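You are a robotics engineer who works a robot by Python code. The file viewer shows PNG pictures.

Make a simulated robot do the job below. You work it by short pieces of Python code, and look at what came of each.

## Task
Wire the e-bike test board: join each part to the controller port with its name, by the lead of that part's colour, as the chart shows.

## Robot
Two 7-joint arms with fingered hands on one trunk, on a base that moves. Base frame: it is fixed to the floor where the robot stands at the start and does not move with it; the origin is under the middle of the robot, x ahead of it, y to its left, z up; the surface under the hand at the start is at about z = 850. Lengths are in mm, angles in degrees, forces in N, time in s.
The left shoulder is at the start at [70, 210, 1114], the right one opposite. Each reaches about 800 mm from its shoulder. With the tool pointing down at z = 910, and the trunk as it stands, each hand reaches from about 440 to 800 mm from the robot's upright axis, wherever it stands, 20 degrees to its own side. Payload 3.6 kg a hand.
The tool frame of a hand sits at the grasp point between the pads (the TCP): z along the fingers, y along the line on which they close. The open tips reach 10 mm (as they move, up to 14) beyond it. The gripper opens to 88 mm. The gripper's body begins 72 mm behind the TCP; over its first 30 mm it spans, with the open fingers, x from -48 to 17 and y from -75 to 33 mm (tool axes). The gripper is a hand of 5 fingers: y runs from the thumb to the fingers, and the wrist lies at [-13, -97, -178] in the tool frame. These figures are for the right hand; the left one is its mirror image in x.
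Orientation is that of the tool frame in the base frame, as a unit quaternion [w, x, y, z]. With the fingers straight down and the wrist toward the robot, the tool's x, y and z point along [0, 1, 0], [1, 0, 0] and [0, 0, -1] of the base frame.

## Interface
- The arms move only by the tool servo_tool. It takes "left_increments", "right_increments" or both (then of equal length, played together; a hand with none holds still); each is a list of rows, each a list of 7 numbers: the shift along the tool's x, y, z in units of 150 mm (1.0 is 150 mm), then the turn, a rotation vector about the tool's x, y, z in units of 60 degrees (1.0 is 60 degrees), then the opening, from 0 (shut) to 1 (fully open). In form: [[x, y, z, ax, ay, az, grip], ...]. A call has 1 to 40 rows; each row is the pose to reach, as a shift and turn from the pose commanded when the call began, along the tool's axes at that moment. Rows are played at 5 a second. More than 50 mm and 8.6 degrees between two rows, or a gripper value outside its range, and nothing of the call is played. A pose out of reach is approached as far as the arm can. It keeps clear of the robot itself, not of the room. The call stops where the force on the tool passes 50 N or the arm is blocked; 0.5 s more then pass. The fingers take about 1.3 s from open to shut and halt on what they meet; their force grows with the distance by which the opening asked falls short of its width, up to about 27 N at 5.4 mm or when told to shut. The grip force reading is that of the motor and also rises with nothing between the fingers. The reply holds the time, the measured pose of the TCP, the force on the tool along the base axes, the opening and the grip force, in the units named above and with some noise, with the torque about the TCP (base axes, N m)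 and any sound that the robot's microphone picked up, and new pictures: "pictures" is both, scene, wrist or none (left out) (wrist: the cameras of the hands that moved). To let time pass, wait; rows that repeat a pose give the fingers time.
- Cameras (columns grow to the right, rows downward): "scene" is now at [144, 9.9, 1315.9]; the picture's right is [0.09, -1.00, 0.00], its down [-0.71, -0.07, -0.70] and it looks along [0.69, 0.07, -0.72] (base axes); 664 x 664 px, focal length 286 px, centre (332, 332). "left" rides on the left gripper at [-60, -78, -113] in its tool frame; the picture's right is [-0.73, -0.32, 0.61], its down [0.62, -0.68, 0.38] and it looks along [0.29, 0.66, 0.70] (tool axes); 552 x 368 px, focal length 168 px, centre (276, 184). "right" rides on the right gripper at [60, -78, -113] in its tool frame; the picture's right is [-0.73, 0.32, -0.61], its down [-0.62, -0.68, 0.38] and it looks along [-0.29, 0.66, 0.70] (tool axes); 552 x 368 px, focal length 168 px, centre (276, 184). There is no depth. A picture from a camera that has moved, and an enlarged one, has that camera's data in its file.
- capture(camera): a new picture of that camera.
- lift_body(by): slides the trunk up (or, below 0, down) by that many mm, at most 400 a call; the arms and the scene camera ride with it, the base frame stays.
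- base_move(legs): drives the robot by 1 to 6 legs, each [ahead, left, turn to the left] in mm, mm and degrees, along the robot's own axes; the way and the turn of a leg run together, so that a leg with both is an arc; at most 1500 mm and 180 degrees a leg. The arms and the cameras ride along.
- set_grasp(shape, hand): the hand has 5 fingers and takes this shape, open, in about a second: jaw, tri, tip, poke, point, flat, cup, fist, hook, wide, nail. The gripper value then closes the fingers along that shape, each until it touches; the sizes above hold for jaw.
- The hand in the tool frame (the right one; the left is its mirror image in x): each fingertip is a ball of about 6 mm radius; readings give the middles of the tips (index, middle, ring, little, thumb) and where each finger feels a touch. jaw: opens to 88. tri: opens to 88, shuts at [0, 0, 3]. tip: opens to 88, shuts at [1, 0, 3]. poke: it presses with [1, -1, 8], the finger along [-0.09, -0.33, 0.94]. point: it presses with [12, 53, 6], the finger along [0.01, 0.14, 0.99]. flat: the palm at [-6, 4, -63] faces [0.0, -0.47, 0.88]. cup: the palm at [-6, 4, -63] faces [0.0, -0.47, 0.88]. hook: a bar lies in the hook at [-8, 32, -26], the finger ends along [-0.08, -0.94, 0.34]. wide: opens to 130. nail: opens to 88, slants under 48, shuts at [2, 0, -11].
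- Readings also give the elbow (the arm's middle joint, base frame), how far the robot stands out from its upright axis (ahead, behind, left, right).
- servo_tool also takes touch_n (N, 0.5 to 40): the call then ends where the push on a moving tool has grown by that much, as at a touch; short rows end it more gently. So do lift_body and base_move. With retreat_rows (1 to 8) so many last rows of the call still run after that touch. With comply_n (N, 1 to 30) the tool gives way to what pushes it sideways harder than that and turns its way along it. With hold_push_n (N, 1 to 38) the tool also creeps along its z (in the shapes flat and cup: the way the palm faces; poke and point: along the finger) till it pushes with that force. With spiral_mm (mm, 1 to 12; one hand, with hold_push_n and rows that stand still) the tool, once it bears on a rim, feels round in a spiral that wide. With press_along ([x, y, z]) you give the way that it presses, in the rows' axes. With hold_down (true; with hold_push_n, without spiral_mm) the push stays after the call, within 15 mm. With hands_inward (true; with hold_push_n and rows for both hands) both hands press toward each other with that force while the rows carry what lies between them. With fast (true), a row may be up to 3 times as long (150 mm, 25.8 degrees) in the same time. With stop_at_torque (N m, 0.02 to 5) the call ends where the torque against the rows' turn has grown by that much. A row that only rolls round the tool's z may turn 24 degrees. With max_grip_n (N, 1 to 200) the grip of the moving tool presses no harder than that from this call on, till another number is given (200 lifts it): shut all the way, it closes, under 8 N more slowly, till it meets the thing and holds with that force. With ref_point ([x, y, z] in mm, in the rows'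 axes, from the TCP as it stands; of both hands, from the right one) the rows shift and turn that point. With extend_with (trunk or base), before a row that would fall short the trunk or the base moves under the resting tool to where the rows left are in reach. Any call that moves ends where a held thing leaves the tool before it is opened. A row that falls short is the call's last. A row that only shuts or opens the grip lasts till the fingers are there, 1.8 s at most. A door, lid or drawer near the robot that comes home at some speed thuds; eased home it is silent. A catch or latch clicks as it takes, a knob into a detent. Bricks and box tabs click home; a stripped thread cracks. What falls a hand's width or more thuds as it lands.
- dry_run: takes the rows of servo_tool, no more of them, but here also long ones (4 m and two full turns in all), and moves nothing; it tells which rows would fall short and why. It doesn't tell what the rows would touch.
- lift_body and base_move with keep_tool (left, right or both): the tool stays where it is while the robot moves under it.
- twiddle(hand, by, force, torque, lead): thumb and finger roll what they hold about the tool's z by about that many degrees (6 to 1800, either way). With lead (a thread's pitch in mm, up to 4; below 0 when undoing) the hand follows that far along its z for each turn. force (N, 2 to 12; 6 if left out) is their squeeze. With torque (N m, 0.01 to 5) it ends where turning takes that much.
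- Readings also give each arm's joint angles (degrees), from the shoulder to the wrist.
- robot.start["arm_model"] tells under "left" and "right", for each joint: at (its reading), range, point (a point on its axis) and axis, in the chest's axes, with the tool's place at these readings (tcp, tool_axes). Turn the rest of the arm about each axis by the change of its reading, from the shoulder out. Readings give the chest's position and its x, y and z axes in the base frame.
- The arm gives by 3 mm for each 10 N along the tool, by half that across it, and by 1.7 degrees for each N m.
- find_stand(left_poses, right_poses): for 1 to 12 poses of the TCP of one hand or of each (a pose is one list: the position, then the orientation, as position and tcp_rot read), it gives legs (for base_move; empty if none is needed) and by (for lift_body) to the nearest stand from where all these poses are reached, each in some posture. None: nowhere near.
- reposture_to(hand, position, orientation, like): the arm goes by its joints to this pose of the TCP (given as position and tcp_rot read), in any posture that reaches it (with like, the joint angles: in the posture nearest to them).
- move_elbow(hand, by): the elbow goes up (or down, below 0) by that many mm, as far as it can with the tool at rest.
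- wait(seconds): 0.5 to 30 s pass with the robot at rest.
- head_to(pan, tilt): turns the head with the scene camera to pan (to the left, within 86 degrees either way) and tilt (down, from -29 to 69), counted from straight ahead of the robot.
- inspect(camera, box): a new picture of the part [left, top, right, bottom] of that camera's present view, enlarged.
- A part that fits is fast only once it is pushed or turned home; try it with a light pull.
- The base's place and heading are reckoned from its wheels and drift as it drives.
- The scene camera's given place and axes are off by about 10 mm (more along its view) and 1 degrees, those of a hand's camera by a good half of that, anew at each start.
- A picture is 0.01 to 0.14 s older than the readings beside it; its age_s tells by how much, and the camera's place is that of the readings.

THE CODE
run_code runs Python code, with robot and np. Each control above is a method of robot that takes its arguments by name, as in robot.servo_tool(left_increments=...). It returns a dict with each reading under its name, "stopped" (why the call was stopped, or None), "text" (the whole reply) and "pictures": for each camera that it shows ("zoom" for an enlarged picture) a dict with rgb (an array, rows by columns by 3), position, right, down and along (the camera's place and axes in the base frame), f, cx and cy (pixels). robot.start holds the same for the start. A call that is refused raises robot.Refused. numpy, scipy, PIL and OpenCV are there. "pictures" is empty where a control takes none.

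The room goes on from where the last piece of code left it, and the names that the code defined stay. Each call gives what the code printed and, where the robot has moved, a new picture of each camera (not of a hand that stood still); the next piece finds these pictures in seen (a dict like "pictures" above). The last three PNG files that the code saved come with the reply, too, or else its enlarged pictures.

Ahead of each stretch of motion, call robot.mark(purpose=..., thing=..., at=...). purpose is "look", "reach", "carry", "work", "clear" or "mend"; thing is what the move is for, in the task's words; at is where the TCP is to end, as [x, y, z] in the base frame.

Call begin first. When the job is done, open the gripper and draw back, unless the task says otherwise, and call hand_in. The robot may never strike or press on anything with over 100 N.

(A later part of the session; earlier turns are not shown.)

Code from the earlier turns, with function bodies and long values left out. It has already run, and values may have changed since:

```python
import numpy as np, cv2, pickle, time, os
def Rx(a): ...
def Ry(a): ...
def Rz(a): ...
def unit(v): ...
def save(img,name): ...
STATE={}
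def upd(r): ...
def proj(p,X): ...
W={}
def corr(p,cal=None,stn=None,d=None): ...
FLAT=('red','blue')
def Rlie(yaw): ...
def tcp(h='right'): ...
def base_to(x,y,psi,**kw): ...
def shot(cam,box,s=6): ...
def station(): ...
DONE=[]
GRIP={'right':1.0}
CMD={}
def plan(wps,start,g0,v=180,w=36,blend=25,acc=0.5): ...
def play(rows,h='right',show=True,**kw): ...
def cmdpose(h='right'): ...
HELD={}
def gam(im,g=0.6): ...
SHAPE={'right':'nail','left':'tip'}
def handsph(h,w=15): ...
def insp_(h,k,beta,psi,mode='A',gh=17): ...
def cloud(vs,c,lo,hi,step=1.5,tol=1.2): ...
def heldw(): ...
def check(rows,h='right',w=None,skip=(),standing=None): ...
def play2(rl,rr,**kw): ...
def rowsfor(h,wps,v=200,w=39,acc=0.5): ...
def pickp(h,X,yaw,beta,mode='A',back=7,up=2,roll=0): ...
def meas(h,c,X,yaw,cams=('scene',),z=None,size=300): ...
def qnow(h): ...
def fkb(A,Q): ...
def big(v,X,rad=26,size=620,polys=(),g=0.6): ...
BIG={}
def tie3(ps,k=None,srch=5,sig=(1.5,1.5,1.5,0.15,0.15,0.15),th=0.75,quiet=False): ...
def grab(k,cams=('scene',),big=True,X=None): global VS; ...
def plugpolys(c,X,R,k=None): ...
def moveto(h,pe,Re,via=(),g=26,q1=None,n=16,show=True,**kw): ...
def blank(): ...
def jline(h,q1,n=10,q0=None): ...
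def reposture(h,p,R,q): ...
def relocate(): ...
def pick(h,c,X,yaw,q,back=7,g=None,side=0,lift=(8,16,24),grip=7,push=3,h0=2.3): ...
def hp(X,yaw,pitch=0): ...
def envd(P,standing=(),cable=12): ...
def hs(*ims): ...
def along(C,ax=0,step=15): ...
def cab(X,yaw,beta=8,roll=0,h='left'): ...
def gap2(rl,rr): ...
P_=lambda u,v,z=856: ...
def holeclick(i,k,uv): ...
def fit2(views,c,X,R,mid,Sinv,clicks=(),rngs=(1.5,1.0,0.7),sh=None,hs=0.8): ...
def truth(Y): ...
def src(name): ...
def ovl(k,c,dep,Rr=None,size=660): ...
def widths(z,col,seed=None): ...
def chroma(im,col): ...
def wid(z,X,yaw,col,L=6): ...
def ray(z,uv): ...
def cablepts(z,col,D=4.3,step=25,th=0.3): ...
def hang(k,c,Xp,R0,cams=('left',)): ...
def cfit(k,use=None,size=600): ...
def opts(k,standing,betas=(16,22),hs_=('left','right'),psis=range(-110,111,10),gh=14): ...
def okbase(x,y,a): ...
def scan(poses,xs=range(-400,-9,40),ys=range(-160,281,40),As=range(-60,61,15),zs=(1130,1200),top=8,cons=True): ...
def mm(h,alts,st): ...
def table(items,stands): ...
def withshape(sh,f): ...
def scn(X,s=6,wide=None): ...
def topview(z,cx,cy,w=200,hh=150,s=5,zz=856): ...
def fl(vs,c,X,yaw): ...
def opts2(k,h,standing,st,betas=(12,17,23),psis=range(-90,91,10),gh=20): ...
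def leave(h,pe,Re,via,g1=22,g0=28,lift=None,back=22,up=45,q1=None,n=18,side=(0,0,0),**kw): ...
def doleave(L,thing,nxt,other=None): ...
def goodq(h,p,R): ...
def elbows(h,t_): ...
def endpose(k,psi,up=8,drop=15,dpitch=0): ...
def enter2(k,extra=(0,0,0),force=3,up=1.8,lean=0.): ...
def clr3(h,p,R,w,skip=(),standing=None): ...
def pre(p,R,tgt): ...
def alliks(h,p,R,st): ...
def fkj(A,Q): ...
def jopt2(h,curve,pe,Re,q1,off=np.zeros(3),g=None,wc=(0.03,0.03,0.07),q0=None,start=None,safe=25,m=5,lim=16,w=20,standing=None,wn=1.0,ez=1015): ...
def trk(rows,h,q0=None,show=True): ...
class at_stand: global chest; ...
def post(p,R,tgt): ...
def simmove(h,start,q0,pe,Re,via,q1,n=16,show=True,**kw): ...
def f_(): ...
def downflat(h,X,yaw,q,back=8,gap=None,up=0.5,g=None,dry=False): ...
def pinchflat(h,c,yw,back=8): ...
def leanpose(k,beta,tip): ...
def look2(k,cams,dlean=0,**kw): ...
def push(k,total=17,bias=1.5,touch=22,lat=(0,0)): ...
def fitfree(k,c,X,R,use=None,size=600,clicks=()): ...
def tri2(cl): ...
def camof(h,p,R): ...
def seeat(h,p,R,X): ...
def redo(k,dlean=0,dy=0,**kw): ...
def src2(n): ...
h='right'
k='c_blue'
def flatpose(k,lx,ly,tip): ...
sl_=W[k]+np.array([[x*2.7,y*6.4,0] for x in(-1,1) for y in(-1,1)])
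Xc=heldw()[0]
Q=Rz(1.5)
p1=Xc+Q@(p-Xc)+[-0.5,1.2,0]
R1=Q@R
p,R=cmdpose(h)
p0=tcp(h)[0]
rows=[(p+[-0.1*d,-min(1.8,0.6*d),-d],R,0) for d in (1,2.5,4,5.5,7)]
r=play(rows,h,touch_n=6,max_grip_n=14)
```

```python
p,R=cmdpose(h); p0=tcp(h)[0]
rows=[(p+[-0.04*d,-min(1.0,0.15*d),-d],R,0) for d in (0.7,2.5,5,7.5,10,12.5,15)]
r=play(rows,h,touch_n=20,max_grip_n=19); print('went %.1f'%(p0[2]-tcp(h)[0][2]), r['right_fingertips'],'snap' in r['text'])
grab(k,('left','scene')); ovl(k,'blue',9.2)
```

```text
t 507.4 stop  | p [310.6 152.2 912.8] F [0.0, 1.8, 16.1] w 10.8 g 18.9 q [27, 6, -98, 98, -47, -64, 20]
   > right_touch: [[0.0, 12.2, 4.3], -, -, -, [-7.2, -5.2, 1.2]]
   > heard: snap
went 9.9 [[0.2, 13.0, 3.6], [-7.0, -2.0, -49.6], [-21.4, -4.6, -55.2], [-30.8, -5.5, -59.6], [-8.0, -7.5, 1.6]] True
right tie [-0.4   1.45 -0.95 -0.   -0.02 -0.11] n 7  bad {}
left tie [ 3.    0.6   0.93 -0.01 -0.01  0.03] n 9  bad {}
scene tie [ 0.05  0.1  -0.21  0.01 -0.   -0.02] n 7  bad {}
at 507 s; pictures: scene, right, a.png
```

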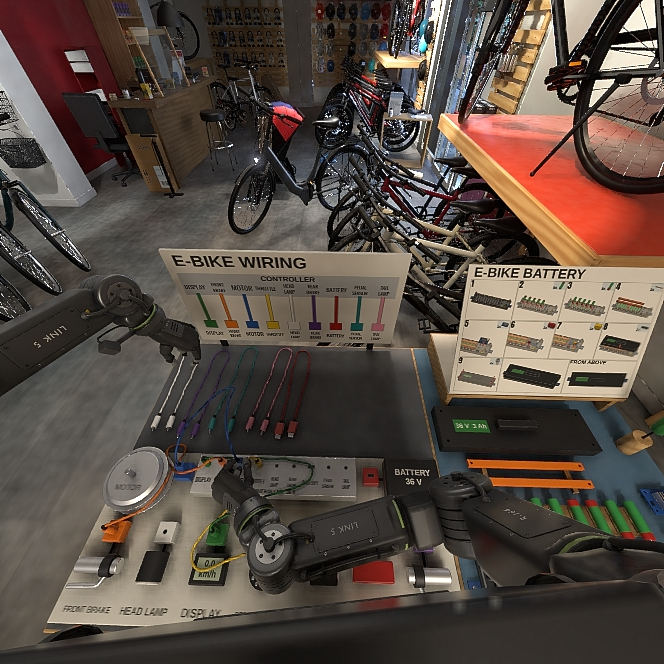

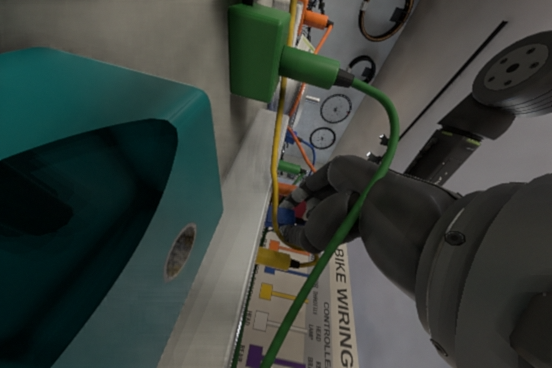

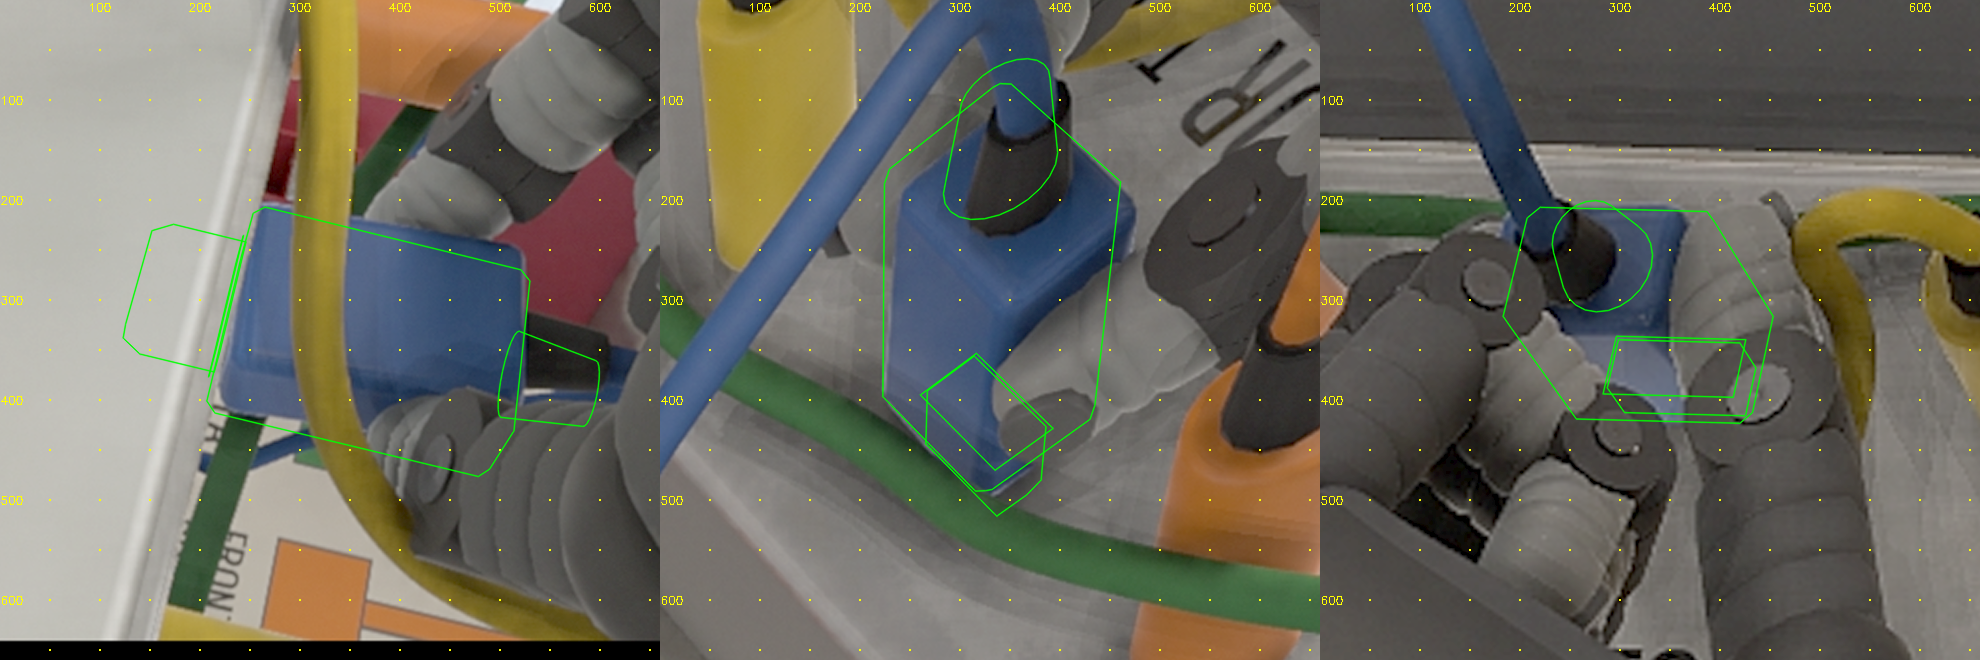

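```python
DONE.append('c_blue'); p,R=tcp(h); f=unit(R[:,2]*[1,1,0])
p0=p+[0.8,0.3,4.5]
WP=[(p0-f*10+[0,0,9],R,20,70),(p0-f*26+[0,0,36],Ry(6)@R,22,120),(p0-f*32+[0,0,85],Ry(22)@R,26,160)]
rows=plan(WP,(p0,R),20/88,160,36,acc=0.4); trk(rows,h); check(rows,h,skip=('c_blue',))
robot.mark(purpose='clear',thing='blue plug in the MOTOR port',at=[float(x) for x in WP[-1][0]])
play([(p0,R,0.04),(p0,R,20/88)],h,max_grip_n=200); r=play(rows,h)
vl=shot('left',[0,0,552,368],2.5); vsn=scn(np.array([400,250,870.]),3)
save(gam(vl['rgb']),'a'); save(gam(vsn['rgb']),'b')
```

```text
rows 7 err 0.0 margins [17, 16, 14, 11, 8, 5, 4] end [23, 3, -81, 120, -16, -77, -2] min elbow z 1022 max step 9
rows 7 clear [(4.1, 'c_yellow', 15, 0)] | dry: every row is in reach 
t 508.9 stop  | p [312.7 150.1 913.2] F [0.7, 0.9, 1.9] w 23.7 g 0.0 q [27, 7, -98, 99, -46, -64, 19]
t 511.0 stop  | p [ 279.6  150.7 1004.1] F [0.3, 0.1, -0.3] w 23.3 g 0.1 q [23, 3, -82, 120, -17, -78, -2]
scene tie [ 1.33  0.25 -0.2  -0.    0.12 -0.02] n 9  bad {}
at 511 s; pictures: scene, right, a.png, b.png
```

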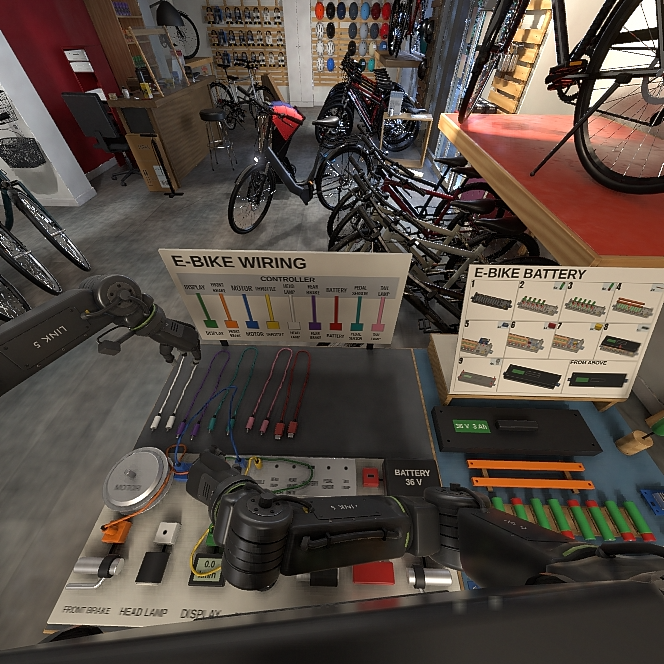

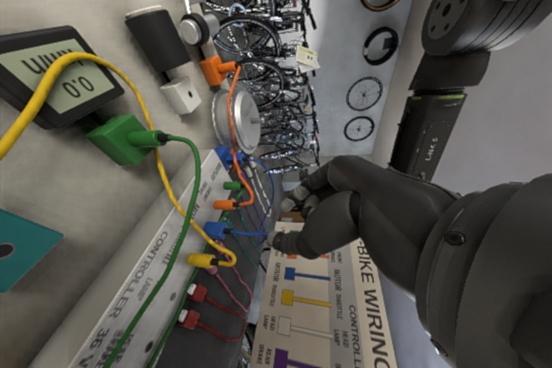

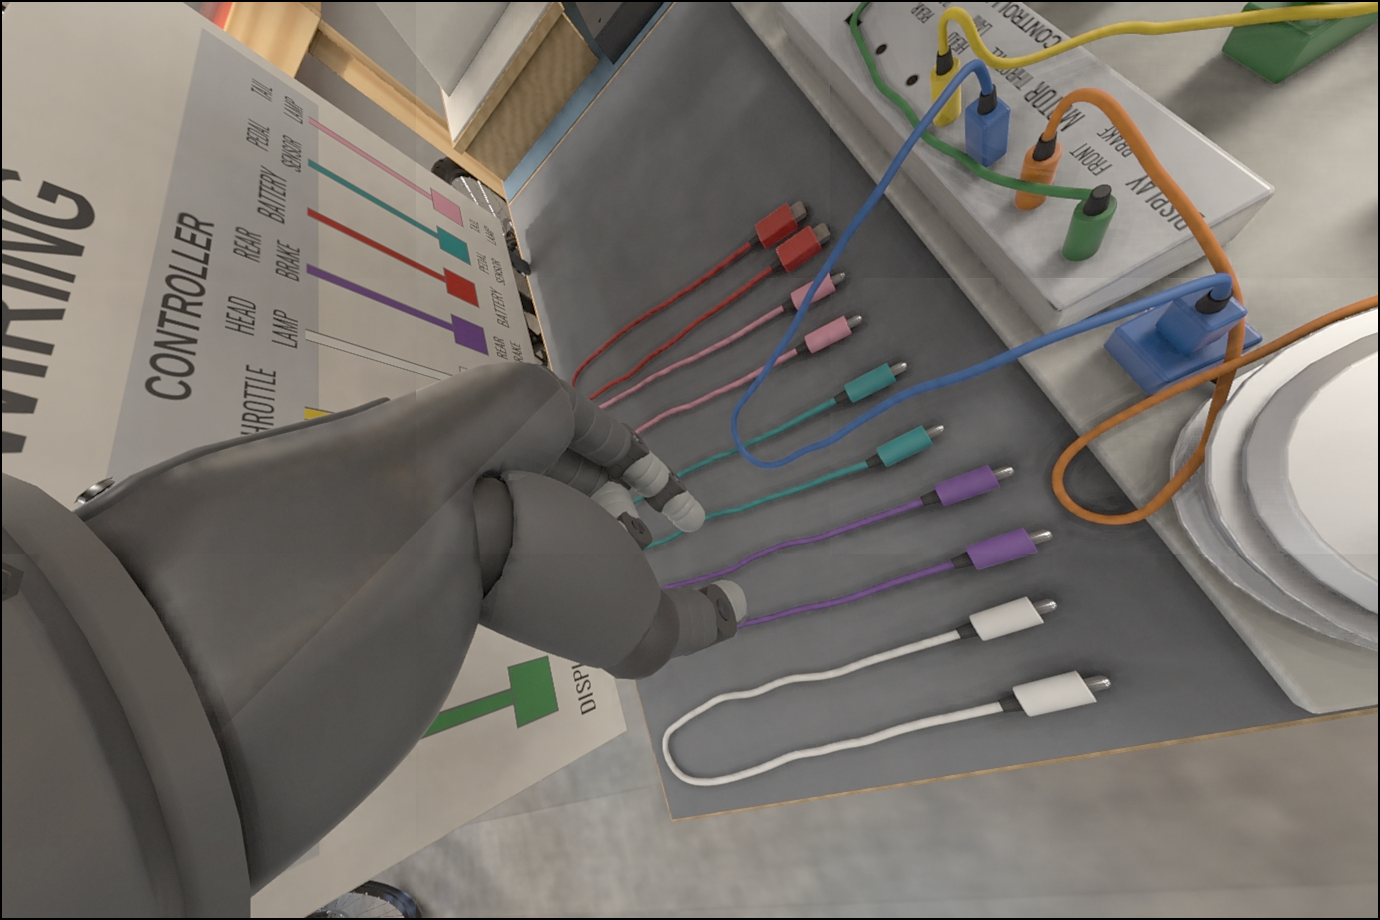

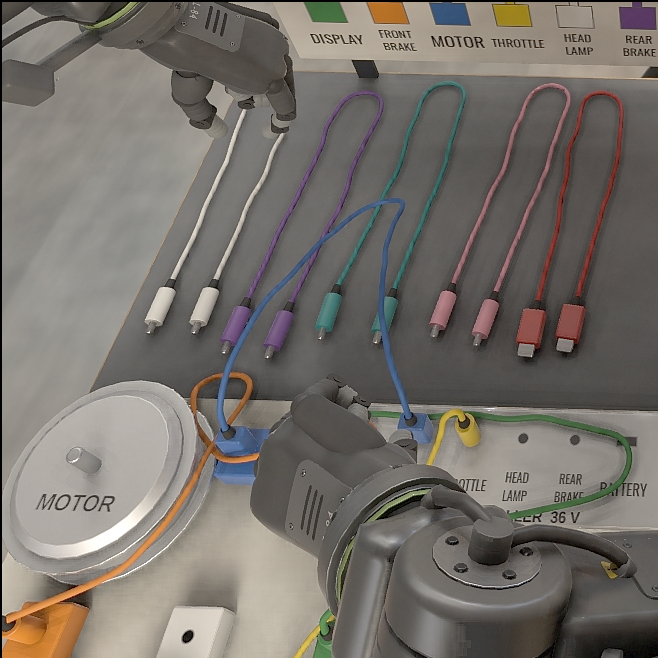

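```python
HELD['h']='left'
zl=shot('left',[230,0,520,230],3); tie3([zl],None,sig=(1.5,1.5,1.5,.15,.15,.15)); zl=corr(zl)
C=cloud([zl,vsn],'blue',(320,140,855),(520,330,990)); print(along(C,0,15))
est={'white':[(423,402),(424,366)],'purple':[(409,334),(406,298)],'teal':[(421,249),(421,213)],'pink':[(427,170),(420,134)],'red':[(413,96),(415,63)]}
PLG={}; ims=[]
for c,L in est.items():
    for i,xy in enumerate(L):
        z0=855 if c in FLAT else 856; v=scn(np.array([*xy,z0],float),6)
        try:
            X2,y2=fl([v],c,[*xy,z0],0); PLG[c,i]=(X2,y2); print(c,i,X2,round(y2,1)); ims.append(big(v,X2,rad=30,size=300,polys=plugpolys(c,X2,Rlie(y2))))
        except Exception as e: print(c,i,'ERR',e)
save(np.vstack([hs(*ims[:5]),hs(*ims[5:10])]) if len(ims)==10 else hs(*ims),'a')
```

```text
left tie [ 2.28 -0.31  0.03 -0.04 -0.06  0.05] n 2  bad {}
[[321, 147, 918], [321, 150, 908], [321, 153, 900], [321, 154, 945], [321, 156, 918], [321, 155, 928], [321, 161, 906], [321, 156, 935], [321, 155, 952], [320, 162, 900], [321, 163, 913], [320, 161, 922], [321, 165, 904], [320, 269, 879], [321, 273, 871], [321, 278, 863], [320, 278, 879], [321, 277, 941], [321, 283, 870], [321, 282, 929], [320, 283, 885], [320, 287, 861], [321, 287, 878], [321, 286, 918], [321, 289, 908], [321, 291, 868], [321, 292, 899], [321, 293, 889], [320, 292, 858], [321, 292, 878], [322, 276, 950], [335, 160, 956], [335, 162, 961], [335, 276, 946], [335, 281, 936], [335, 286, 926], [335, 291, 915], [335, 295, 907], [334, 296, 898], [335, 286, 934], [350, 168, 958], [350, 170, 963], [350, 273, 951], [349, 281, 941], [349, 280, 946], [365, 175, 958], [366, 176, 964], [365, 270, 951], [380, 181, 956], [379, 182, 963], [380, 268, 949], [395, 186, 953], [395, 265, 946], [410, 190, 947], [410, 260, 940], [411, 220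, 988], [425, 195, 940], [425, 221, 979], [425, 258, 933], [426, 195, 934], [440, 199, 932], [440, 221, 966], [440, 257, 925], [455, 202, 925], [455, 221, 953], [455, 254, 916], [470, 204, 917], [470, 218, 939], [470, 250, 908], [471, 232, 856], [485, 205, 909], [485, 213, 921], [485, 218, 924], [485, 232, 856], [485, 246, 899], [500, 212, 897], [499, 218, 901], [500, 222, 896], [499, 228, 901], [500, 230, 857], [500, 232, 893], [499, 238, 890], [501, 213, 888]]
scene tie [ 0.02  0.09 -0.16  0.01  0.   -0.03] n 3  bad {}
white 0 [422.84 401.37 855.93] 1.3
scene tie [ 0.02  0.09 -0.17  0.01  0.   -0.02] n 3  bad {}
white 1 [423.61 365.26 855.94] 1.1
scene tie [ 0.02  0.09 -0.16  0.01  0.   -0.02] n 3  bad {}
purple 0 [408.3  333.62 855.97] -2.4
scene tie [ 0.02  0.09 -0.16  0.01  0.   -0.02] n 3  bad {}
purple 1 [405.36 297.61 855.93] -3.8
scene tie [ 0.01  0.06 -0.13  0.01  0.01 -0.02] n 3  bad {}
teal 0 [420.61 248.05 856.  ] -0.2
scene tie [ 0.03  0.1  -0.25  0.01  0.01 -0.03] n 4  bad {}
teal 1 [419.33 215.77 855.98] -3.5
scene tie [ 0.02  0.07 -0.2   0.01  0.01 -0.03] n 5  bad {}
pink 0 [425.49 169.48 855.95] -7.6
scene tie [ 0.06  0.04 -0.29  0.02  0.01 -0.03] n 6  bad {}
pink 1 [419.11 133.49 855.99] -9.6
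scene tie [ 0.05  0.06 -0.26  0.01  0.01 -0.03] n 5  bad {}
red 0 [412.81  95.33 854.96] -4.3
scene tie [ 0.06  0.04 -0.31  0.01  0.01 -0.03] n 6  bad {}
red 1 [417.32  64.14 854.95] -7.2
at 511 s; pictures: a.png
```

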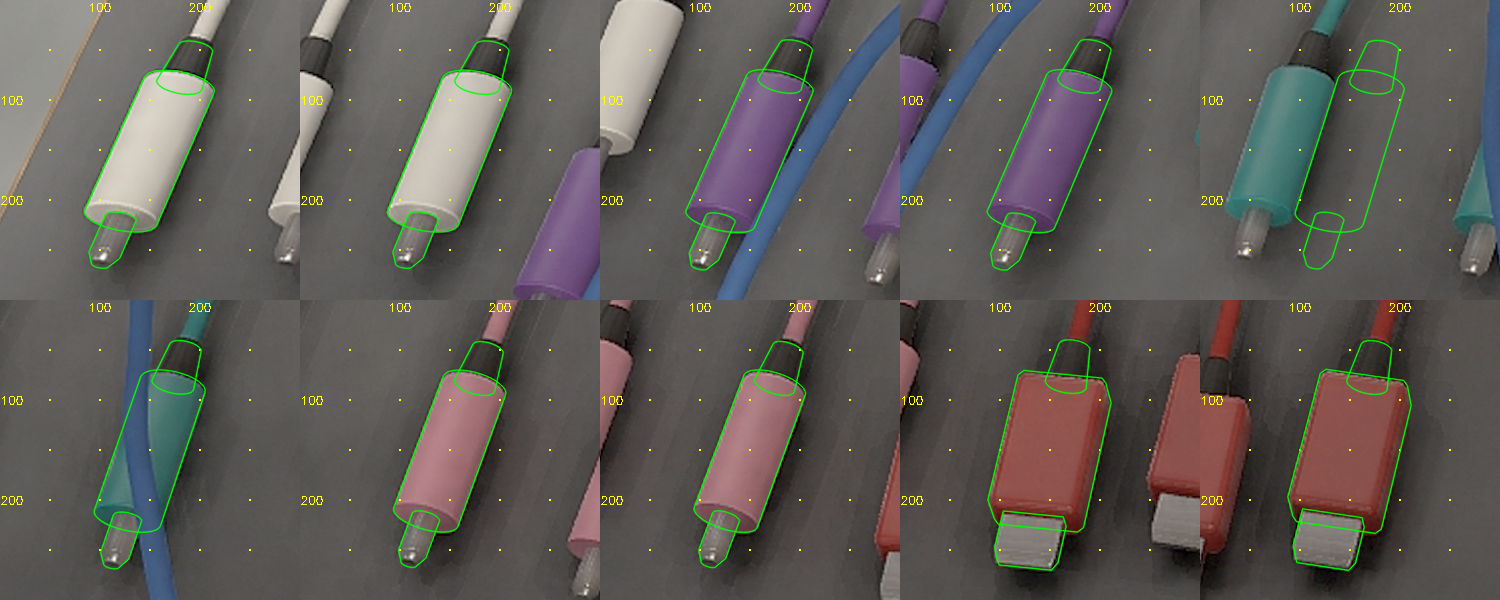

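```python
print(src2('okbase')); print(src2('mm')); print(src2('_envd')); print(station())
PLG['teal',0]=fl([scn(np.array([424,260,856.]),6)],'teal',[424,260,856],0); print(PLG['teal',0])
def f():
    opts('p_white',DONE,betas=(17,23),hs_=('left',),gh=20); opts('c_white',DONE,betas=(17,23),hs_=('right','left'),gh=20)
    opts('c_purple',DONE+['c_white'],betas=(17,23),hs_=('right',),gh=20); opts('p_purple',DONE+['c_white','c_purple'],betas=(17,23),gh=20)
withshape('nail',f); blank()
```

```text
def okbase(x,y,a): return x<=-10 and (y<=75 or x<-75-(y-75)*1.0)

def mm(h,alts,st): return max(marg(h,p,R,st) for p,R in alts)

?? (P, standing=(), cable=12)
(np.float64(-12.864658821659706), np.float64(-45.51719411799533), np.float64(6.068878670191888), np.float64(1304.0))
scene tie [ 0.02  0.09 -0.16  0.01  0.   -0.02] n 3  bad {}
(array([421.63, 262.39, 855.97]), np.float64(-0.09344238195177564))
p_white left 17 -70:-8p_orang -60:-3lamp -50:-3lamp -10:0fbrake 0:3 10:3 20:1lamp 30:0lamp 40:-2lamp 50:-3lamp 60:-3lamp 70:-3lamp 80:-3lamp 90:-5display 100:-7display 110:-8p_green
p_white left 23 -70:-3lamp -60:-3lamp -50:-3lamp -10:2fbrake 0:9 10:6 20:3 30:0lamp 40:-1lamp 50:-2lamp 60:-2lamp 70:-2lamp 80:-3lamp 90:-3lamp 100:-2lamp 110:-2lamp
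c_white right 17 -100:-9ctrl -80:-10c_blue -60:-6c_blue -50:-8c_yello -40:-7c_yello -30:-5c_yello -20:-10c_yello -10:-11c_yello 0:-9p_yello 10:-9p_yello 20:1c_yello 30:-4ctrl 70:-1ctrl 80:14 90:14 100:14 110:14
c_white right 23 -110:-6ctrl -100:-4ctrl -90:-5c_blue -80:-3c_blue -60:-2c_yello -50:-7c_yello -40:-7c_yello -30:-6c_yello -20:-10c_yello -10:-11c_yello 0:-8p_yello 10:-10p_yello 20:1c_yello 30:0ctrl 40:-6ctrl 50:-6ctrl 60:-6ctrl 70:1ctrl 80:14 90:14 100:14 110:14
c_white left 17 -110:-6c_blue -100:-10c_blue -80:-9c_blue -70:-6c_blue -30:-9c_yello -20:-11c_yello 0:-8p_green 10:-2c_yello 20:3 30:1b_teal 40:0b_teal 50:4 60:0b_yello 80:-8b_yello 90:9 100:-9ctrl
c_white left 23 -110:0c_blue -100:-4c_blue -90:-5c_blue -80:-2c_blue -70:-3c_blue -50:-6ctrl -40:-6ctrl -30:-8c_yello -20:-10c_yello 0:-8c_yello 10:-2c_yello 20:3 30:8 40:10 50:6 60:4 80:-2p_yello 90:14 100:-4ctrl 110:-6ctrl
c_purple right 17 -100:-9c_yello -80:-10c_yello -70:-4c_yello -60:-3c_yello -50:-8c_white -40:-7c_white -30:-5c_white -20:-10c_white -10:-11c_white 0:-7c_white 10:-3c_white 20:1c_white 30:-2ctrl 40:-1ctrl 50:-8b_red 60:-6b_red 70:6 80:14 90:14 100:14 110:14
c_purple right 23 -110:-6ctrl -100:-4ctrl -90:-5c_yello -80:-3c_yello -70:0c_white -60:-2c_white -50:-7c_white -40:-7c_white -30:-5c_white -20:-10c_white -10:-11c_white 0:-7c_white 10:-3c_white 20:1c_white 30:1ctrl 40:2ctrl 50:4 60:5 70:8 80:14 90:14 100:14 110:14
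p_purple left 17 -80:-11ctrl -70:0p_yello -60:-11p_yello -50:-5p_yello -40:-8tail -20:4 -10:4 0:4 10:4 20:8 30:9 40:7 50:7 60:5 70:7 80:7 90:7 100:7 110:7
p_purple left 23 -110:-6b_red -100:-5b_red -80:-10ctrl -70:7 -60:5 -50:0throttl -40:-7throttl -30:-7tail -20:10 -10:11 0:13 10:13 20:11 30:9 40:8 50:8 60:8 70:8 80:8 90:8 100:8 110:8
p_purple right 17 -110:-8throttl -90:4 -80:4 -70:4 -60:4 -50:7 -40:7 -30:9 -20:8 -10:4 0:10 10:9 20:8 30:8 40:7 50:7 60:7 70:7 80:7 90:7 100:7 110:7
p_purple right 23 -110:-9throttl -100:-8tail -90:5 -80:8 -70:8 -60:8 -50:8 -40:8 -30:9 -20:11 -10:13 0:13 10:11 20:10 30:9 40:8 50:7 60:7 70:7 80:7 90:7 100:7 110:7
at 511 s; pictures: a.png
```

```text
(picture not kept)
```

```python
SH0=dict(SHAPE); SHAPE['left']=SHAPE['right']='nail'
import time; t0=time.time()
wL=[pickp('left',*PLG['white',0],b) for b in (23,)]; wR=[pickp('right',*PLG['white',1],b) for b in (23,)]
pW=[insp_('left','p_white',21,ps,gh=20) for ps in (0,10,20)]; cW=[insp_('right','c_white',21,ps,gh=20) for ps in (76,85)]
items=[('wL','left',wL),('wR','right',wR),('pW0','left',pW[:1]),('pW10','left',pW[1:2]),('pW20','left',pW[2:]),('cW76','right',cW[:1]),('cW85','right',cW[1:])]
table(items,[(x,y,a,z) for (x,y,a) in ((-15,60,45),(-15,70,30),(-40,70,40),(-65,40,45),(-15,70,20),(-44,32,15),(-70,70,15),(-70,70,0),(-71,0,-10),(-40,0,15),(-110,100,15)) for z in (1200,1300)]); print(time.time()-t0)
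SHAPE.update(SH0); blank()
```

```text
wL       wR      pW0     pW10     pW20     cW76     cW85
     (-15, 60, 45, 1200)       -1       41       12        8        6        9       13
     (-15, 60, 45, 1300)       -1       40       31       27       25       28       31
     (-15, 70, 30, 1200)       -1       31        4        1       -1       14       18
     (-15, 70, 30, 1300)       -1       27       24       22       20       31       35
     (-40, 70, 40, 1200)       -1       31       11        8        6       14       19
     (-40, 70, 40, 1300)       -1       38       30       27       25       32       36
     (-65, 40, 45, 1200)       -1       31       20       16       13       17       21
     (-65, 40, 45, 1300)       -1       26       38       34       31       34       36
     (-15, 70, 20, 1200)       -1       21        1       -1       -1       19       23
     (-15, 70, 20, 1300)       -1       -1       21       19       18       36       37
     (-44, 32, 15, 1200)       -1       -1        4        1       -1       28       34
     (-44, 32, 15, 1300)       -1       -1       24       22       20       41       34
     (-70, 70, 15, 1200)       -1       -1        3        1       -1       32       30
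     (-70, 70, 15, 1300)       -1       -1       23       21       20       37       27
      (-70, 70, 0, 1200)       -1       -1        0       -1       -1       33       24
      (-70, 70, 0, 1300)       -1       -1       21       19       18       30       20
     (-71, 0, -10, 1200)       -1       -1        8        5        2       33       23
     (-71, 0, -10, 1300)       -1       -1       23       16       16       28       16
      (-40, 0, 15, 1200)       -1       -1        8        4        1       29       35
      (-40, 0, 15, 1300)       -1       -1       27       24       21       44       37
   (-110, 100, 15, 1200)       -1       -1        6        4        3       31       21
   (-110, 100, 15, 1300)       -1       -1       26       24       23       27       18
0.3750162124633789
at 511 s; pictures: a.png
```

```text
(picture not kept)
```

```python
SHAPE['left']=SHAPE['right']='nail'
print(ARM['left'].lo,ARM['left'].hi,qnow('left'))
for st in ((-15,60,45,1300),(-15,70,30,1300),(-40,70,40,1300),(-65,40,45,1300),(-15,70,30,1200),(-15,70,20,1250),(-13,-45,6,1304),(-70,70,15,1300)):
    for b in (20,23):
        p_,R_=pickp('left',*PLG['white',0],b); print(st,b,alliks('left',p_,R_,st)[:4])
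SHAPE.update(SH0); blank()
```

```text
[ -66.  -23. -147.    2. -164.  -81. -172.] [170. 147. 147. 144. 164.  81. 172.] [ 69.4  54.3 -75.7  83.2 -84.2  72.1 119.1]
(-15, 60, 45, 1300) 20 []
(-15, 60, 45, 1300) 23 []
(-15, 70, 30, 1300) 20 []
(-15, 70, 30, 1300) 23 []
(-40, 70, 40, 1300) 20 []
(-40, 70, 40, 1300) 23 []
(-65, 40, 45, 1300) 20 []
(-65, 40, 45, 1300) 23 []
(-15, 70, 30, 1200) 20 []
(-15, 70, 30, 1200) 23 []
(-15, 70, 20, 1250) 20 []
(-15, 70, 20, 1250) 23 []
(-13, -45, 6, 1304) 20 []
(-13, -45, 6, 1304) 23 []
(-70, 70, 15, 1300) 20 []
(-70, 70, 15, 1300) 23 []
at 511 s; pictures: a.png
```

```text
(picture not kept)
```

```python
SHAPE['left']=SHAPE['right']='nail'
for b in (23,15):
  for nm in (('white',0),('purple',0),('teal',0)):
    o=scan([('left',[pickp('left',*PLG[nm],b)])],xs=range(-250,-9,40),ys=range(-200,241,55),As=range(-60,46,15),zs=(1100,1200,1300,1390)); print(b,nm,len(o),[x[:5] for x in o[:8]])
SHAPE.update(SH0); blank()
```

```text
23 ('white', 0) 27 [(17, -10, 75, -30, 1200), (17, -10, 75, -30, 1300), (14, -10, 75, -45, 1200), (14, -10, 75, -45, 1300), (13, -10, 75, -15, 1300), (11, -50, 75, -30, 1200), (11, -10, 75, -30, 1100), (11, -10, 75, -15, 1100)]
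23 ('purple', 0) 98 [(28, -10, 75, -30, 1200), (26, -10, 75, -45, 1200), (24, -10, 75, -30, 1300), (24, -10, 75, -30, 1390), (22, -10, 75, -45, 1390), (22, -10, 75, -15, 1300), (21, -50, 75, -45, 1300), (21, -50, 75, -30, 1200)]
23 ('teal', 0) 195 [(34, -10, 75, -45, 1200), (32, -10, 75, -45, 1390), (32, -10, 75, -30, 1390), (31, -10, 75, -30, 1200), (31, -10, 75, -30, 1300), (29, -50, 75, -45, 1200), (29, -10, 75, -45, 1300), (28, -10, 20, -30, 1200)]
15 ('white', 0) 72 [(25, -10, 75, -30, 1200), (24, -10, 75, -30, 1300), (23, -10, 75, -15, 1300), (21, -10, 75, -45, 1200), (20, -50, 75, -30, 1200), (20, -10, 75, -45, 1300), (20, -10, 75, -30, 1390), (19, -50, 75, -30, 1300)]
15 ('purple', 0) 207 [(35, -10, 75, -30, 1200), (34, -10, 75, -45, 1300), (34, -10, 75, -30, 1390), (33, -10, 75, -30, 1300), (32, -10, 75, -45, 1200), (31, -10, 75, -45, 1390), (29, -50, 75, -30, 1200), (29, -10, 75, -15, 1390)]
15 ('teal', 0) 326 [(41, -10, 75, -45, 1390), (40, -10, 75, -30, 1300), (40, -10, 75, -30, 1390), (39, -50, 75, -45, 1300), (37, -50, 75, -45, 1200), (37, -10, 75, -30, 1200), (36, -10, 20, -30, 1200), (36, -10, 75, -15, 1390)]
at 511 s; pictures: a.png
```

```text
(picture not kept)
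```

```python
open('lib27.py','w').write('''
def lying(P,X,yaw,c):
    """distance of points P from a lying plug (body, collar, first 60 mm of cable)"""
    q=(P-X)@Rlie(yaw); out=[]
    def cyl(r,z0,z1,dz=0):
        a=np.hypot(q[:,0]+dz,q[:,1])-r; b=np.abs(q[:,2]-(z0+z1)/2)-abs(z1-z0)/2; return np.hypot(np.maximum(a,0),np.maximum(b,0))+np.minimum(np.maximum(a,b),0)
    if c in FLAT:
        d=np.abs(q)-[5.5,9,14]; body=np.linalg.norm(np.maximum(d,0),axis=1)+np.minimum(d.max(1),0)
    else: body=cyl(6.5,-14,14)
    return dict(body=np.minimum(body,cyl(2.75,14,23.6)),collar=cyl(3.7,-14,-22),cable=cyl(2.15,-22,-80,1.5))
def clrm(h,p,R,w,skip=(),n=3):
    S=handsph(h,w); P=p+S[:,:3]@R.T; o=[]
    for key,(X,yw) in PLG.items():
        if key in skip: continue
        for nm,d in lying(P,X,yw,key[0]).items(): d=d-S[:,3]; o.append((round(float(d.min()),1),key[0]+str(key[1]),nm,int(d.argmin())))
    return sorted(o)[:n]
def flatpose(k,lx,ly,tip):
    Rend=Rx(-ly)@Ry(lx)@Ry(-90)@Rlie(0); R2=Rend@HELD['R'].T; t=HELD['X']+23.2*HELD['R'][:,2]
    return W[k]+np.array(tip,float)-R2@t,R2,Rend
'''); exec(open('lib27.py').read())
SHAPE['left']=SHAPE['right']='nail'
for h_,key,skip in (('left',('white',0),[]),('right',('white',1),[('white',0)]),('left',('purple',0),[('white',0),('white',1)]),('right',('purple',1),[('purple',0)]),('right',('pink',1),[('red',0),('red',1)]),('left',('pink',0),[]),('left',('teal',0),[('purple',0),('purple',1)]),('right',('teal',1),[('teal',0)])):
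    for b in (20,25):
        p_,R_=pickp(h_,*PLG[key],b,up=2.2); print(h_,key,b,clrm(h_,p_,R_,22,skip=skip+[key]),clr3(h_,p_,R_,22)[:2])
SHAPE.update(SH0); blank()
```

```text
left ('white', 0) 20 [(-7.0, 'white1', 'body', 4), (0.2, 'white1', 'collar', 4), (7.5, 'white1', 'cable', 34)] [(2.2, 'table', 0), (74.2, 'board', 13)]
left ('white', 0) 25 [(-7.0, 'white1', 'body', 4), (0.0, 'white1', 'collar', 4), (6.5, 'white1', 'cable', 34)] [(2.2, 'table', 0), (74.3, 'board', 13)]
right ('white', 1) 20 [(-3.2, 'purple0', 'collar', 16), (-1.3, 'purple0', 'cable', 16), (3.4, 'purple0', 'body', 15)] [(2.2, 'table', 0), (74.6, 'board', 4)]
right ('white', 1) 25 [(-3.0, 'purple0', 'collar', 16), (-1.4, 'purple0', 'cable', 16), (3.6, 'purple0', 'body', 15)] [(2.2, 'table', 0), (74.8, 'board', 4)]
left ('purple', 0) 20 [(-6.8, 'purple1', 'body', 4), (-0.9, 'purple1', 'collar', 4), (7.5, 'purple1', 'cable', 4)] [(2.2, 'table', 0), (58.5, 'board', 4)]
left ('purple', 0) 25 [(-6.8, 'purple1', 'body', 4), (-1.1, 'purple1', 'collar', 4), (6.8, 'purple1', 'cable', 34)] [(2.3, 'table', 0), (58.7, 'board', 4)]
right ('purple', 1) 20 [(-6.7, 'teal0', 'body', 16), (16.3, 'teal0', 'collar', 18), (19.8, 'white1', 'body', 7)] [(2.2, 'table', 0), (55.4, 'board', 17)]
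right ('purple', 1) 25 [(-6.8, 'teal0', 'body', 16), (15.2, 'teal0', 'collar', 18), (19.7, 'white1', 'body', 7)] [(2.2, 'table', 0), (55.8, 'board', 17)]
right ('pink', 1) 20 [(-6.5, 'pink0', 'body', 4), (0.8, 'pink0', 'collar', 4), (8.3, 'pink0', 'cable', 34)] [(2.2, 'table', 0), (65.3, 'board', 17)]
right ('pink', 1) 25 [(-6.5, 'pink0', 'body', 4), (0.6, 'pink0', 'collar', 4), (7.3, 'pink0', 'cable', 34)] [(2.3, 'table', 0), (65.7, 'board', 17)]
left ('pink', 0) 20 [(-6.5, 'pink1', 'body', 4), (-0.8, 'pink1', 'collar', 4), (0.9, 'teal1', 'collar', 17)] [(2.2, 'table', 0), (72.8, 'board', 4)]
left ('pink', 0) 25 [(-6.5, 'pink1', 'body', 4), (-1.0, 'pink1', 'collar', 4), (0.8, 'teal1', 'collar', 17)] [(2.2, 'table', 0), (73.0, 'board', 4)]
left ('teal', 0) 20 [(2.2, 'teal1', 'body', 5), (5.6, 'teal1', 'collar', 5), (11.8, 'teal1', 'cable', 5)] [(2.2, 'table', 0), (73.2, 'board', 4)]
left ('teal', 0) 25 [(2.1, 'teal1', 'body', 5), (5.4, 'teal1', 'collar', 5), (11.4, 'teal1', 'cable', 5)] [(2.3, 'table', 0), (73.2, 'board', 0)]
right ('teal', 1) 20 [(-2.4, 'pink0', 'body', 17), (9.3, 'pink0', 'collar', 17), (17.6, 'pink0', 'cable', 17)] [(2.2, 'table', 0), (69.5, 'board', 17)]
right ('teal', 1) 25 [(-2.5, 'pink0', 'body', 17), (8.8, 'pink0', 'collar', 17), (17.0, 'pink0', 'cable', 18)] [(2.3, 'table', 0), (70.0, 'board', 17)]
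at 511 s; pictures: a.png
```

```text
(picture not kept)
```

```python
SHAPE['left']=SHAPE['right']='nail'
def mm2(h,p,R,st):
    o=[t for t in alliks(h,p,R,st) if t[2]>1000]; return o[0][0] if o else -1
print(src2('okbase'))
for a in (-20,-10,0,5,10,15,20,30):
    print(a,[(z,mm2('left',*pickp('left',*PLG['white',0],21),(-10,75,a,z)),mm2('right',*pickp('right',*PLG['white',1],22),(-10,75,a,z)),mm('left',pW,(-10,75,a,z)),mm('right',cW,(-10,75,a,z))) for z in (1100,1200,1260,1320)])
SHAPE.update(SH0); print(STATE['stands out'],STATE['robot x, y, heading'],STATE['chest position'],STATE['head pan, tilt']); blank()
```

```text
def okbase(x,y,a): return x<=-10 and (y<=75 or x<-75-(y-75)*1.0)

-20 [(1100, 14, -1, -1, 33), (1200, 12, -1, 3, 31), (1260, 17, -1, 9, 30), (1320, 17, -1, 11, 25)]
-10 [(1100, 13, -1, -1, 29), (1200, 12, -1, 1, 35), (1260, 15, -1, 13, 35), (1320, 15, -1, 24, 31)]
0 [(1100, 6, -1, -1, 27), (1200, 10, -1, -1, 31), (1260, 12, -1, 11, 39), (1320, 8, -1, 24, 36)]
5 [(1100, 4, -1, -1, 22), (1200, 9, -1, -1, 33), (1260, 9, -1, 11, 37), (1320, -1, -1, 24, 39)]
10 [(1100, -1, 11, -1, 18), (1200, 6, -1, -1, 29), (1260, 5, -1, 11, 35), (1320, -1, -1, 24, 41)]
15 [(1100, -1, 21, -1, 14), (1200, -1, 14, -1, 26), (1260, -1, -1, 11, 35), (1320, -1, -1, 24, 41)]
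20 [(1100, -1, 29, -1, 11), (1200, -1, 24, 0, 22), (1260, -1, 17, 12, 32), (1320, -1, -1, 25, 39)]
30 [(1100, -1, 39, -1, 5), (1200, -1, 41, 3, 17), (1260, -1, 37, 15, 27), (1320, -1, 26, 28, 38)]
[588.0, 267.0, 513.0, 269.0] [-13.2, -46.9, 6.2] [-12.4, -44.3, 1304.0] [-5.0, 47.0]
at 511 s; pictures: a.png
```

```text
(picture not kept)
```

```python
tgt=(-14,70,-8,0)
for h_ in ('left','right'):
    p_,R_=post(*tcp(h_),tgt); print(h_,p_.round(0),clr3(h_,p_,R_,88))
ph=pickp('left',*PLG['white',0],22,up=16)[0]
robot.mark(purpose='reach',thing='white lead (HEAD LAMP), left plug',at=[float(x) for x in ph])
for h_ in ('left','right'):
    upd(robot.set_grasp(shape='nail',hand=h_)); SHAPE[h_]='nail'; GRIP[h_]=1.0
HELD['h0']=2.2
base_to(*tgt[:3]); CMD.clear(); relocate(); print(station(),tcp('left')[0],tcp('right')[0],qnow('left'),qnow('right'))
```

```text
left [ 554.  281. 1014.] [(56.1, 'chart', 68), (142.7, 'table', 0), (232.7, 'ctrl', 0)]
right [ 319.  192. 1004.] [(53.8, 'c_blue', 13), (58.6, 'c_yellow', 13), (66.5, 'c_orange', 13)]
base [-16.4, 69.1, -7.9] None
located [-0.58  0.56 -0.09] n 9 res 0.02 0.06 d [ 0.09 -0.08 -0.21  0.01  0.    0.  ]
(np.float64(-12.438169219795476), np.float64(74.74384010402156), np.float64(-7.98935418612992), np.float64(1303.5)) [ 553.99  284.86 1012.1 ] [ 318.85  195.83 1003.2 ] [ 69.3  54.3 -75.6  83.1 -84.1  72.1 119. ] [ 23.    3.  -81.8 119.9 -17.1 -77.6  -1.5]
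at 515 s; pictures: scene, right, left, a.png
```

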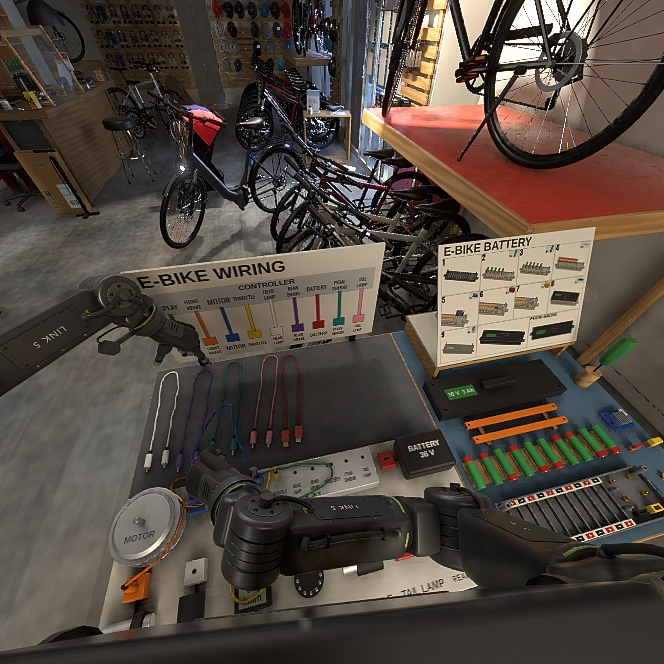

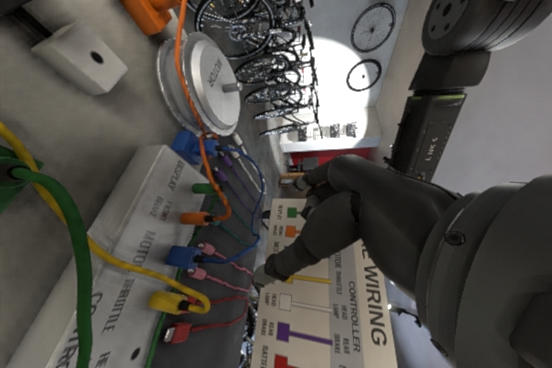

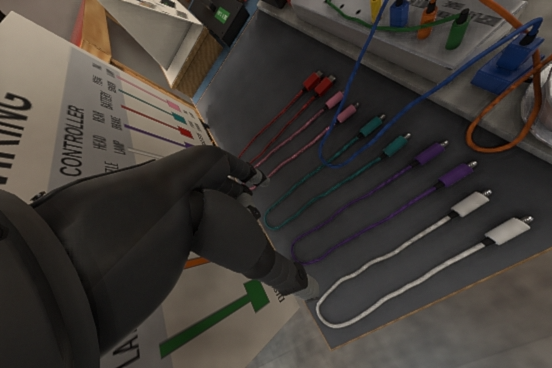

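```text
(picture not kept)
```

```python
tgt2=(-14,70,28,0)
X0,y0=PLG['white',0]
pl,Rl=pickp('left',X0+[0,5.5,0],y0,22,up=17); print(alliks('left',pl,Rl,station()))
pr_,Rr_=pickp('right',*PLG['white',1],23,up=17); ppre,Rpre=pre(pr_+[0,-45,120],Rr_,tgt2); print(ppre,alliks('right',ppre,Rpre,station()))
blank()
```

```text
[(12, [74, 54, -132, 55, -20, 69, 74], 1231), (12, [71, 55, -125, 55, -25, 69, 76], 1225), (10, [68, 56, -118, 55, -30, 71, 78], 1219), (10, [68, 56, -118, 55, 150, -71, -102], 1219), (9, [64, 57, -110, 55, -35, 72, 80], 1212), (9, [64, 57, -110, 55, 145, -72, -100], 1212), (9, [71, 55, -125, 55, 155, -69, -104], 1225), (9, [77, 52, -138, 55, -14, 68, 71], 1237), (8, [60, 58, -102, 55, -40, 73, 82], 1205), (8, [60, 58, -102, 55, 140, -73, -98], 1205), (6, [56, 58, -94, 55, -45, 75, 84], 1197), (6, [56, 58, -94, 55, 135, -75, -96], 1197), (4, [51, 58, -86, 55, 130, -77, -94], 1189), (4, [51, 58, -86, 55, -50, 77, 86], 1189), (4, [74, 54, -132, 55, 160, -69, -106], 1231)]
[488.78  14.13 981.49] [(40, [79, 26, -103, 77, 121, -41, -24], 1240), (37, [75, 26, -97, 77, 116, -44, -22], 1226), (36, [82, 25, -108, 77, 128, -38, -27], 1253), (34, [72, 26, -92, 77, 111, -47, -20], 1213), (31, [68, 26, -86, 77, 106, -50, -19], 1199), (30, [85, 24, -113, 77, 134, -36, -30], 1266), (28, [65, 26, -81, 77, 102, -53, -18], 1186), (27, [88, 22, -118, 77, -39, 34, 145], 1279), (25, [62, 25, -75, 77, 97, -56, -17], 1173), (24, [91, 21, -123, 77, -31, 32, 141], 1291), (23, [88, 22, -118, 77, 141, -34, -35], 1279), (22, [85, 24, -113, 77, -46, 36, 150], 1266), (22, [59, 25, -70, 77, 93, -59, -17], 1160), (19, [82, 25, -108, 77, -52, 38, 153], 1253), (19, [93, 19, -128, 77, -22, 31, 135], 1303), (19, [55, 23, -65, 77, 89, -62, -17], 1148), (16, [79, 26, -103, 77, -59, 41, 156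], 1240), (16, [52, 22, -60, 77, 86, -65, -17], 1136), (15, [91, 21, -123, 77, 149, -32, -39], 1291), (14, [96, 17, -133, 77, -13, 30, 129], 1314), (14, [75, 26, -97, 77, -64, 44, 158], 1226), (12, [50, 20, -55, 77, 82, -69, -17], 1125), (12, [72, 26, -92, 77, -69, 47, 160], 1213), (11, [68, 26, -86, 77, -74, 50, 161], 1199), (10, [65, 26, -81, 77, -78, 53, 162], 1186), (9, [98, 15, -138, 77, -4, 29, 123], 1324), (9, [50, 20, -55, 77, -98, 69, 163], 1125), (9, [47, 18, -50, 77, 78, -72, -18], 1115), (9, [47, 18, -50, 77, -102, 72, 162], 1115), (9, [62, 25, -75, 77, -83, 56, 163], 1173), (9, [52, 22, -60, 77, -94, 65, 163], 1136), (9, [59, 25, -70, 77, -87, 59, 163], 1160), (9, [55, 23, -65, 77, -91, 62, 163], 1148), (6, [93, 19, -128, 77, 158, -31, -45], 1303), (6, [45, 16, -45, 77, 75, -75, -19], 1105), (6, [45, 16, -45, 77, -105, 75, 161], 1105), (5, [100, 13, -142, 77, 6, 29, 116], 1334), (3, [43, 14, -41, 77, 71, -78, -20], 1096), (3, [43, 14, -41, 77, -109, 78, 160], 1096)]
at 515 s; pictures: a.png
```

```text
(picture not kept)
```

```python
wl=moveto('left',pl,Rl,via=[[470,380,960],pl+[8,0,35]],g=list(np.linspace(80,26,16)),q1=[71,55,-125,55,-25,69,76]); rl=rowsfor('left',wl,v=200); trk(rl,'left'); check(rl,'left')
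wr=moveto('right',ppre,Rpre,via=[[380,130,1040],[460,50,1020]],g=list(np.linspace(80,24,16)),q1=[65,26,-81,77,102,-53,-18]); rr=rowsfor('right',wr,v=200); trk(rr,'right'); check(rr,'right'); gap2(rl,rr); blank()
```

```text
[515. 326. 987.] z [ 0.1  0.2 -1. ] [64, 66, -77, 94, -84, 61, 118]
   [478. 364. 955.] z [ 0.1  0.2 -1. ] [58, 73, -79, 94, -74, 55, 108]
   [444. 392. 914.] z [-0.1  0.  -1. ] [52, 74, -81, 86, -59, 55, 96]
   [428. 405. 861.] z [-0.4 -0.  -0.9] [51, 58, -85, 56, -51, 77, 86]
rows 10 err 0.0 margins [11, 14, 19, 24, 26, 25, 19, 11, 6, 4] end [51, 58, -84, 55, -51, 77, 86] min elbow z 1186 max step 10
rows 10 clear [(17.0, 'table', 0, 9), (61.0, 'chart', 68, 0)] | dry: every row is in reach 
   [ 363.  150. 1019.] z [ 0.5  0.1 -0.8] [29, 18, -69, 125, 9, -59, -1]
   [ 407.  102. 1021.] z [ 0.3  0.2 -0.9] [39, 26, -63, 117, 42, -50, -4]
   [ 451.   57. 1010.] z [-0.   0.2 -1. ] [46, 27, -60, 102, 69, -54, -11]
   [489.  14. 981.] z [-0.3  0.2 -0.9] [52, 22, -59, 78, 85, -66, -17]
rows 12 err 0.0 margins [5, 10, 18, 20, 24, 29, 29, 26, 23, 19, 17, 17] end [53, 23, -61, 78, 87, -64, -17] min elbow z 1022 max step 15
rows 12 clear [(52.9, 'c_blue', 13, 0), (63.0, 'c_yellow', 13, 2), (111.9, 'chart', 64, 11)] | dry: every row is in reach 
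hands gap 164
at 519 s; pictures: scene, a.png
```

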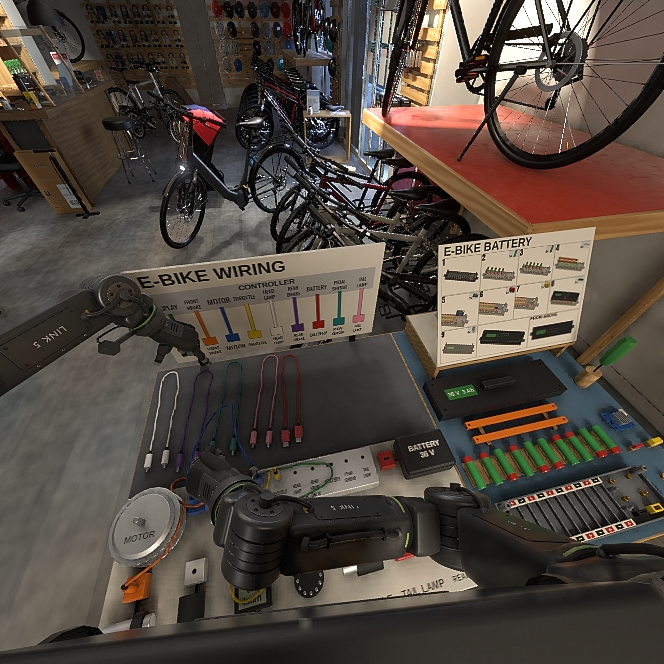

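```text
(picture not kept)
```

```python
check(rl+[(pl-[0,4,16],Rl,26/88)],'left')
robot.mark(purpose='reach',thing='white lead (HEAD LAMP), left plug',at=[float(x) for x in pl-[0,4,15]])
r=play2(rl,rr,max_grip_n=200)
Xm,ym,qm=meas('left','white',X0,y0,cams=('scene',),size=560)
```

```text
rows 11 clear [(1.0, 'table', 0, 10), (61.0, 'chart', 68, 0)] | dry: every row is in reach 
t 524.0 stop  | p [428.  405.4 863.9] F [0.3, 0.5, -0.3] w 25.9 g 0.1 q [49, 59, -80, 57, -54, 78, 87]
t 524.0 stop  | p [487.5  12.5 980.9] F [-0.1, -0.1, -0.5] w 21.7 g 0.0 q [50, 22, -57, 79, 83, -67, -16]
left no features
scene tie [ 0.06  0.01 -0.15  0.01 -0.    0.01] n 4  bad {}
plug [420.33 399.22 857.4 ] yaw 1.1 shift [1.75 0.89 1.18] tips(up,side,fwd) [[19.4, -14.3, -9.4], [21.3, 24.4, -9.7]]
at 524 s; pictures: scene, right, left, a.png
```

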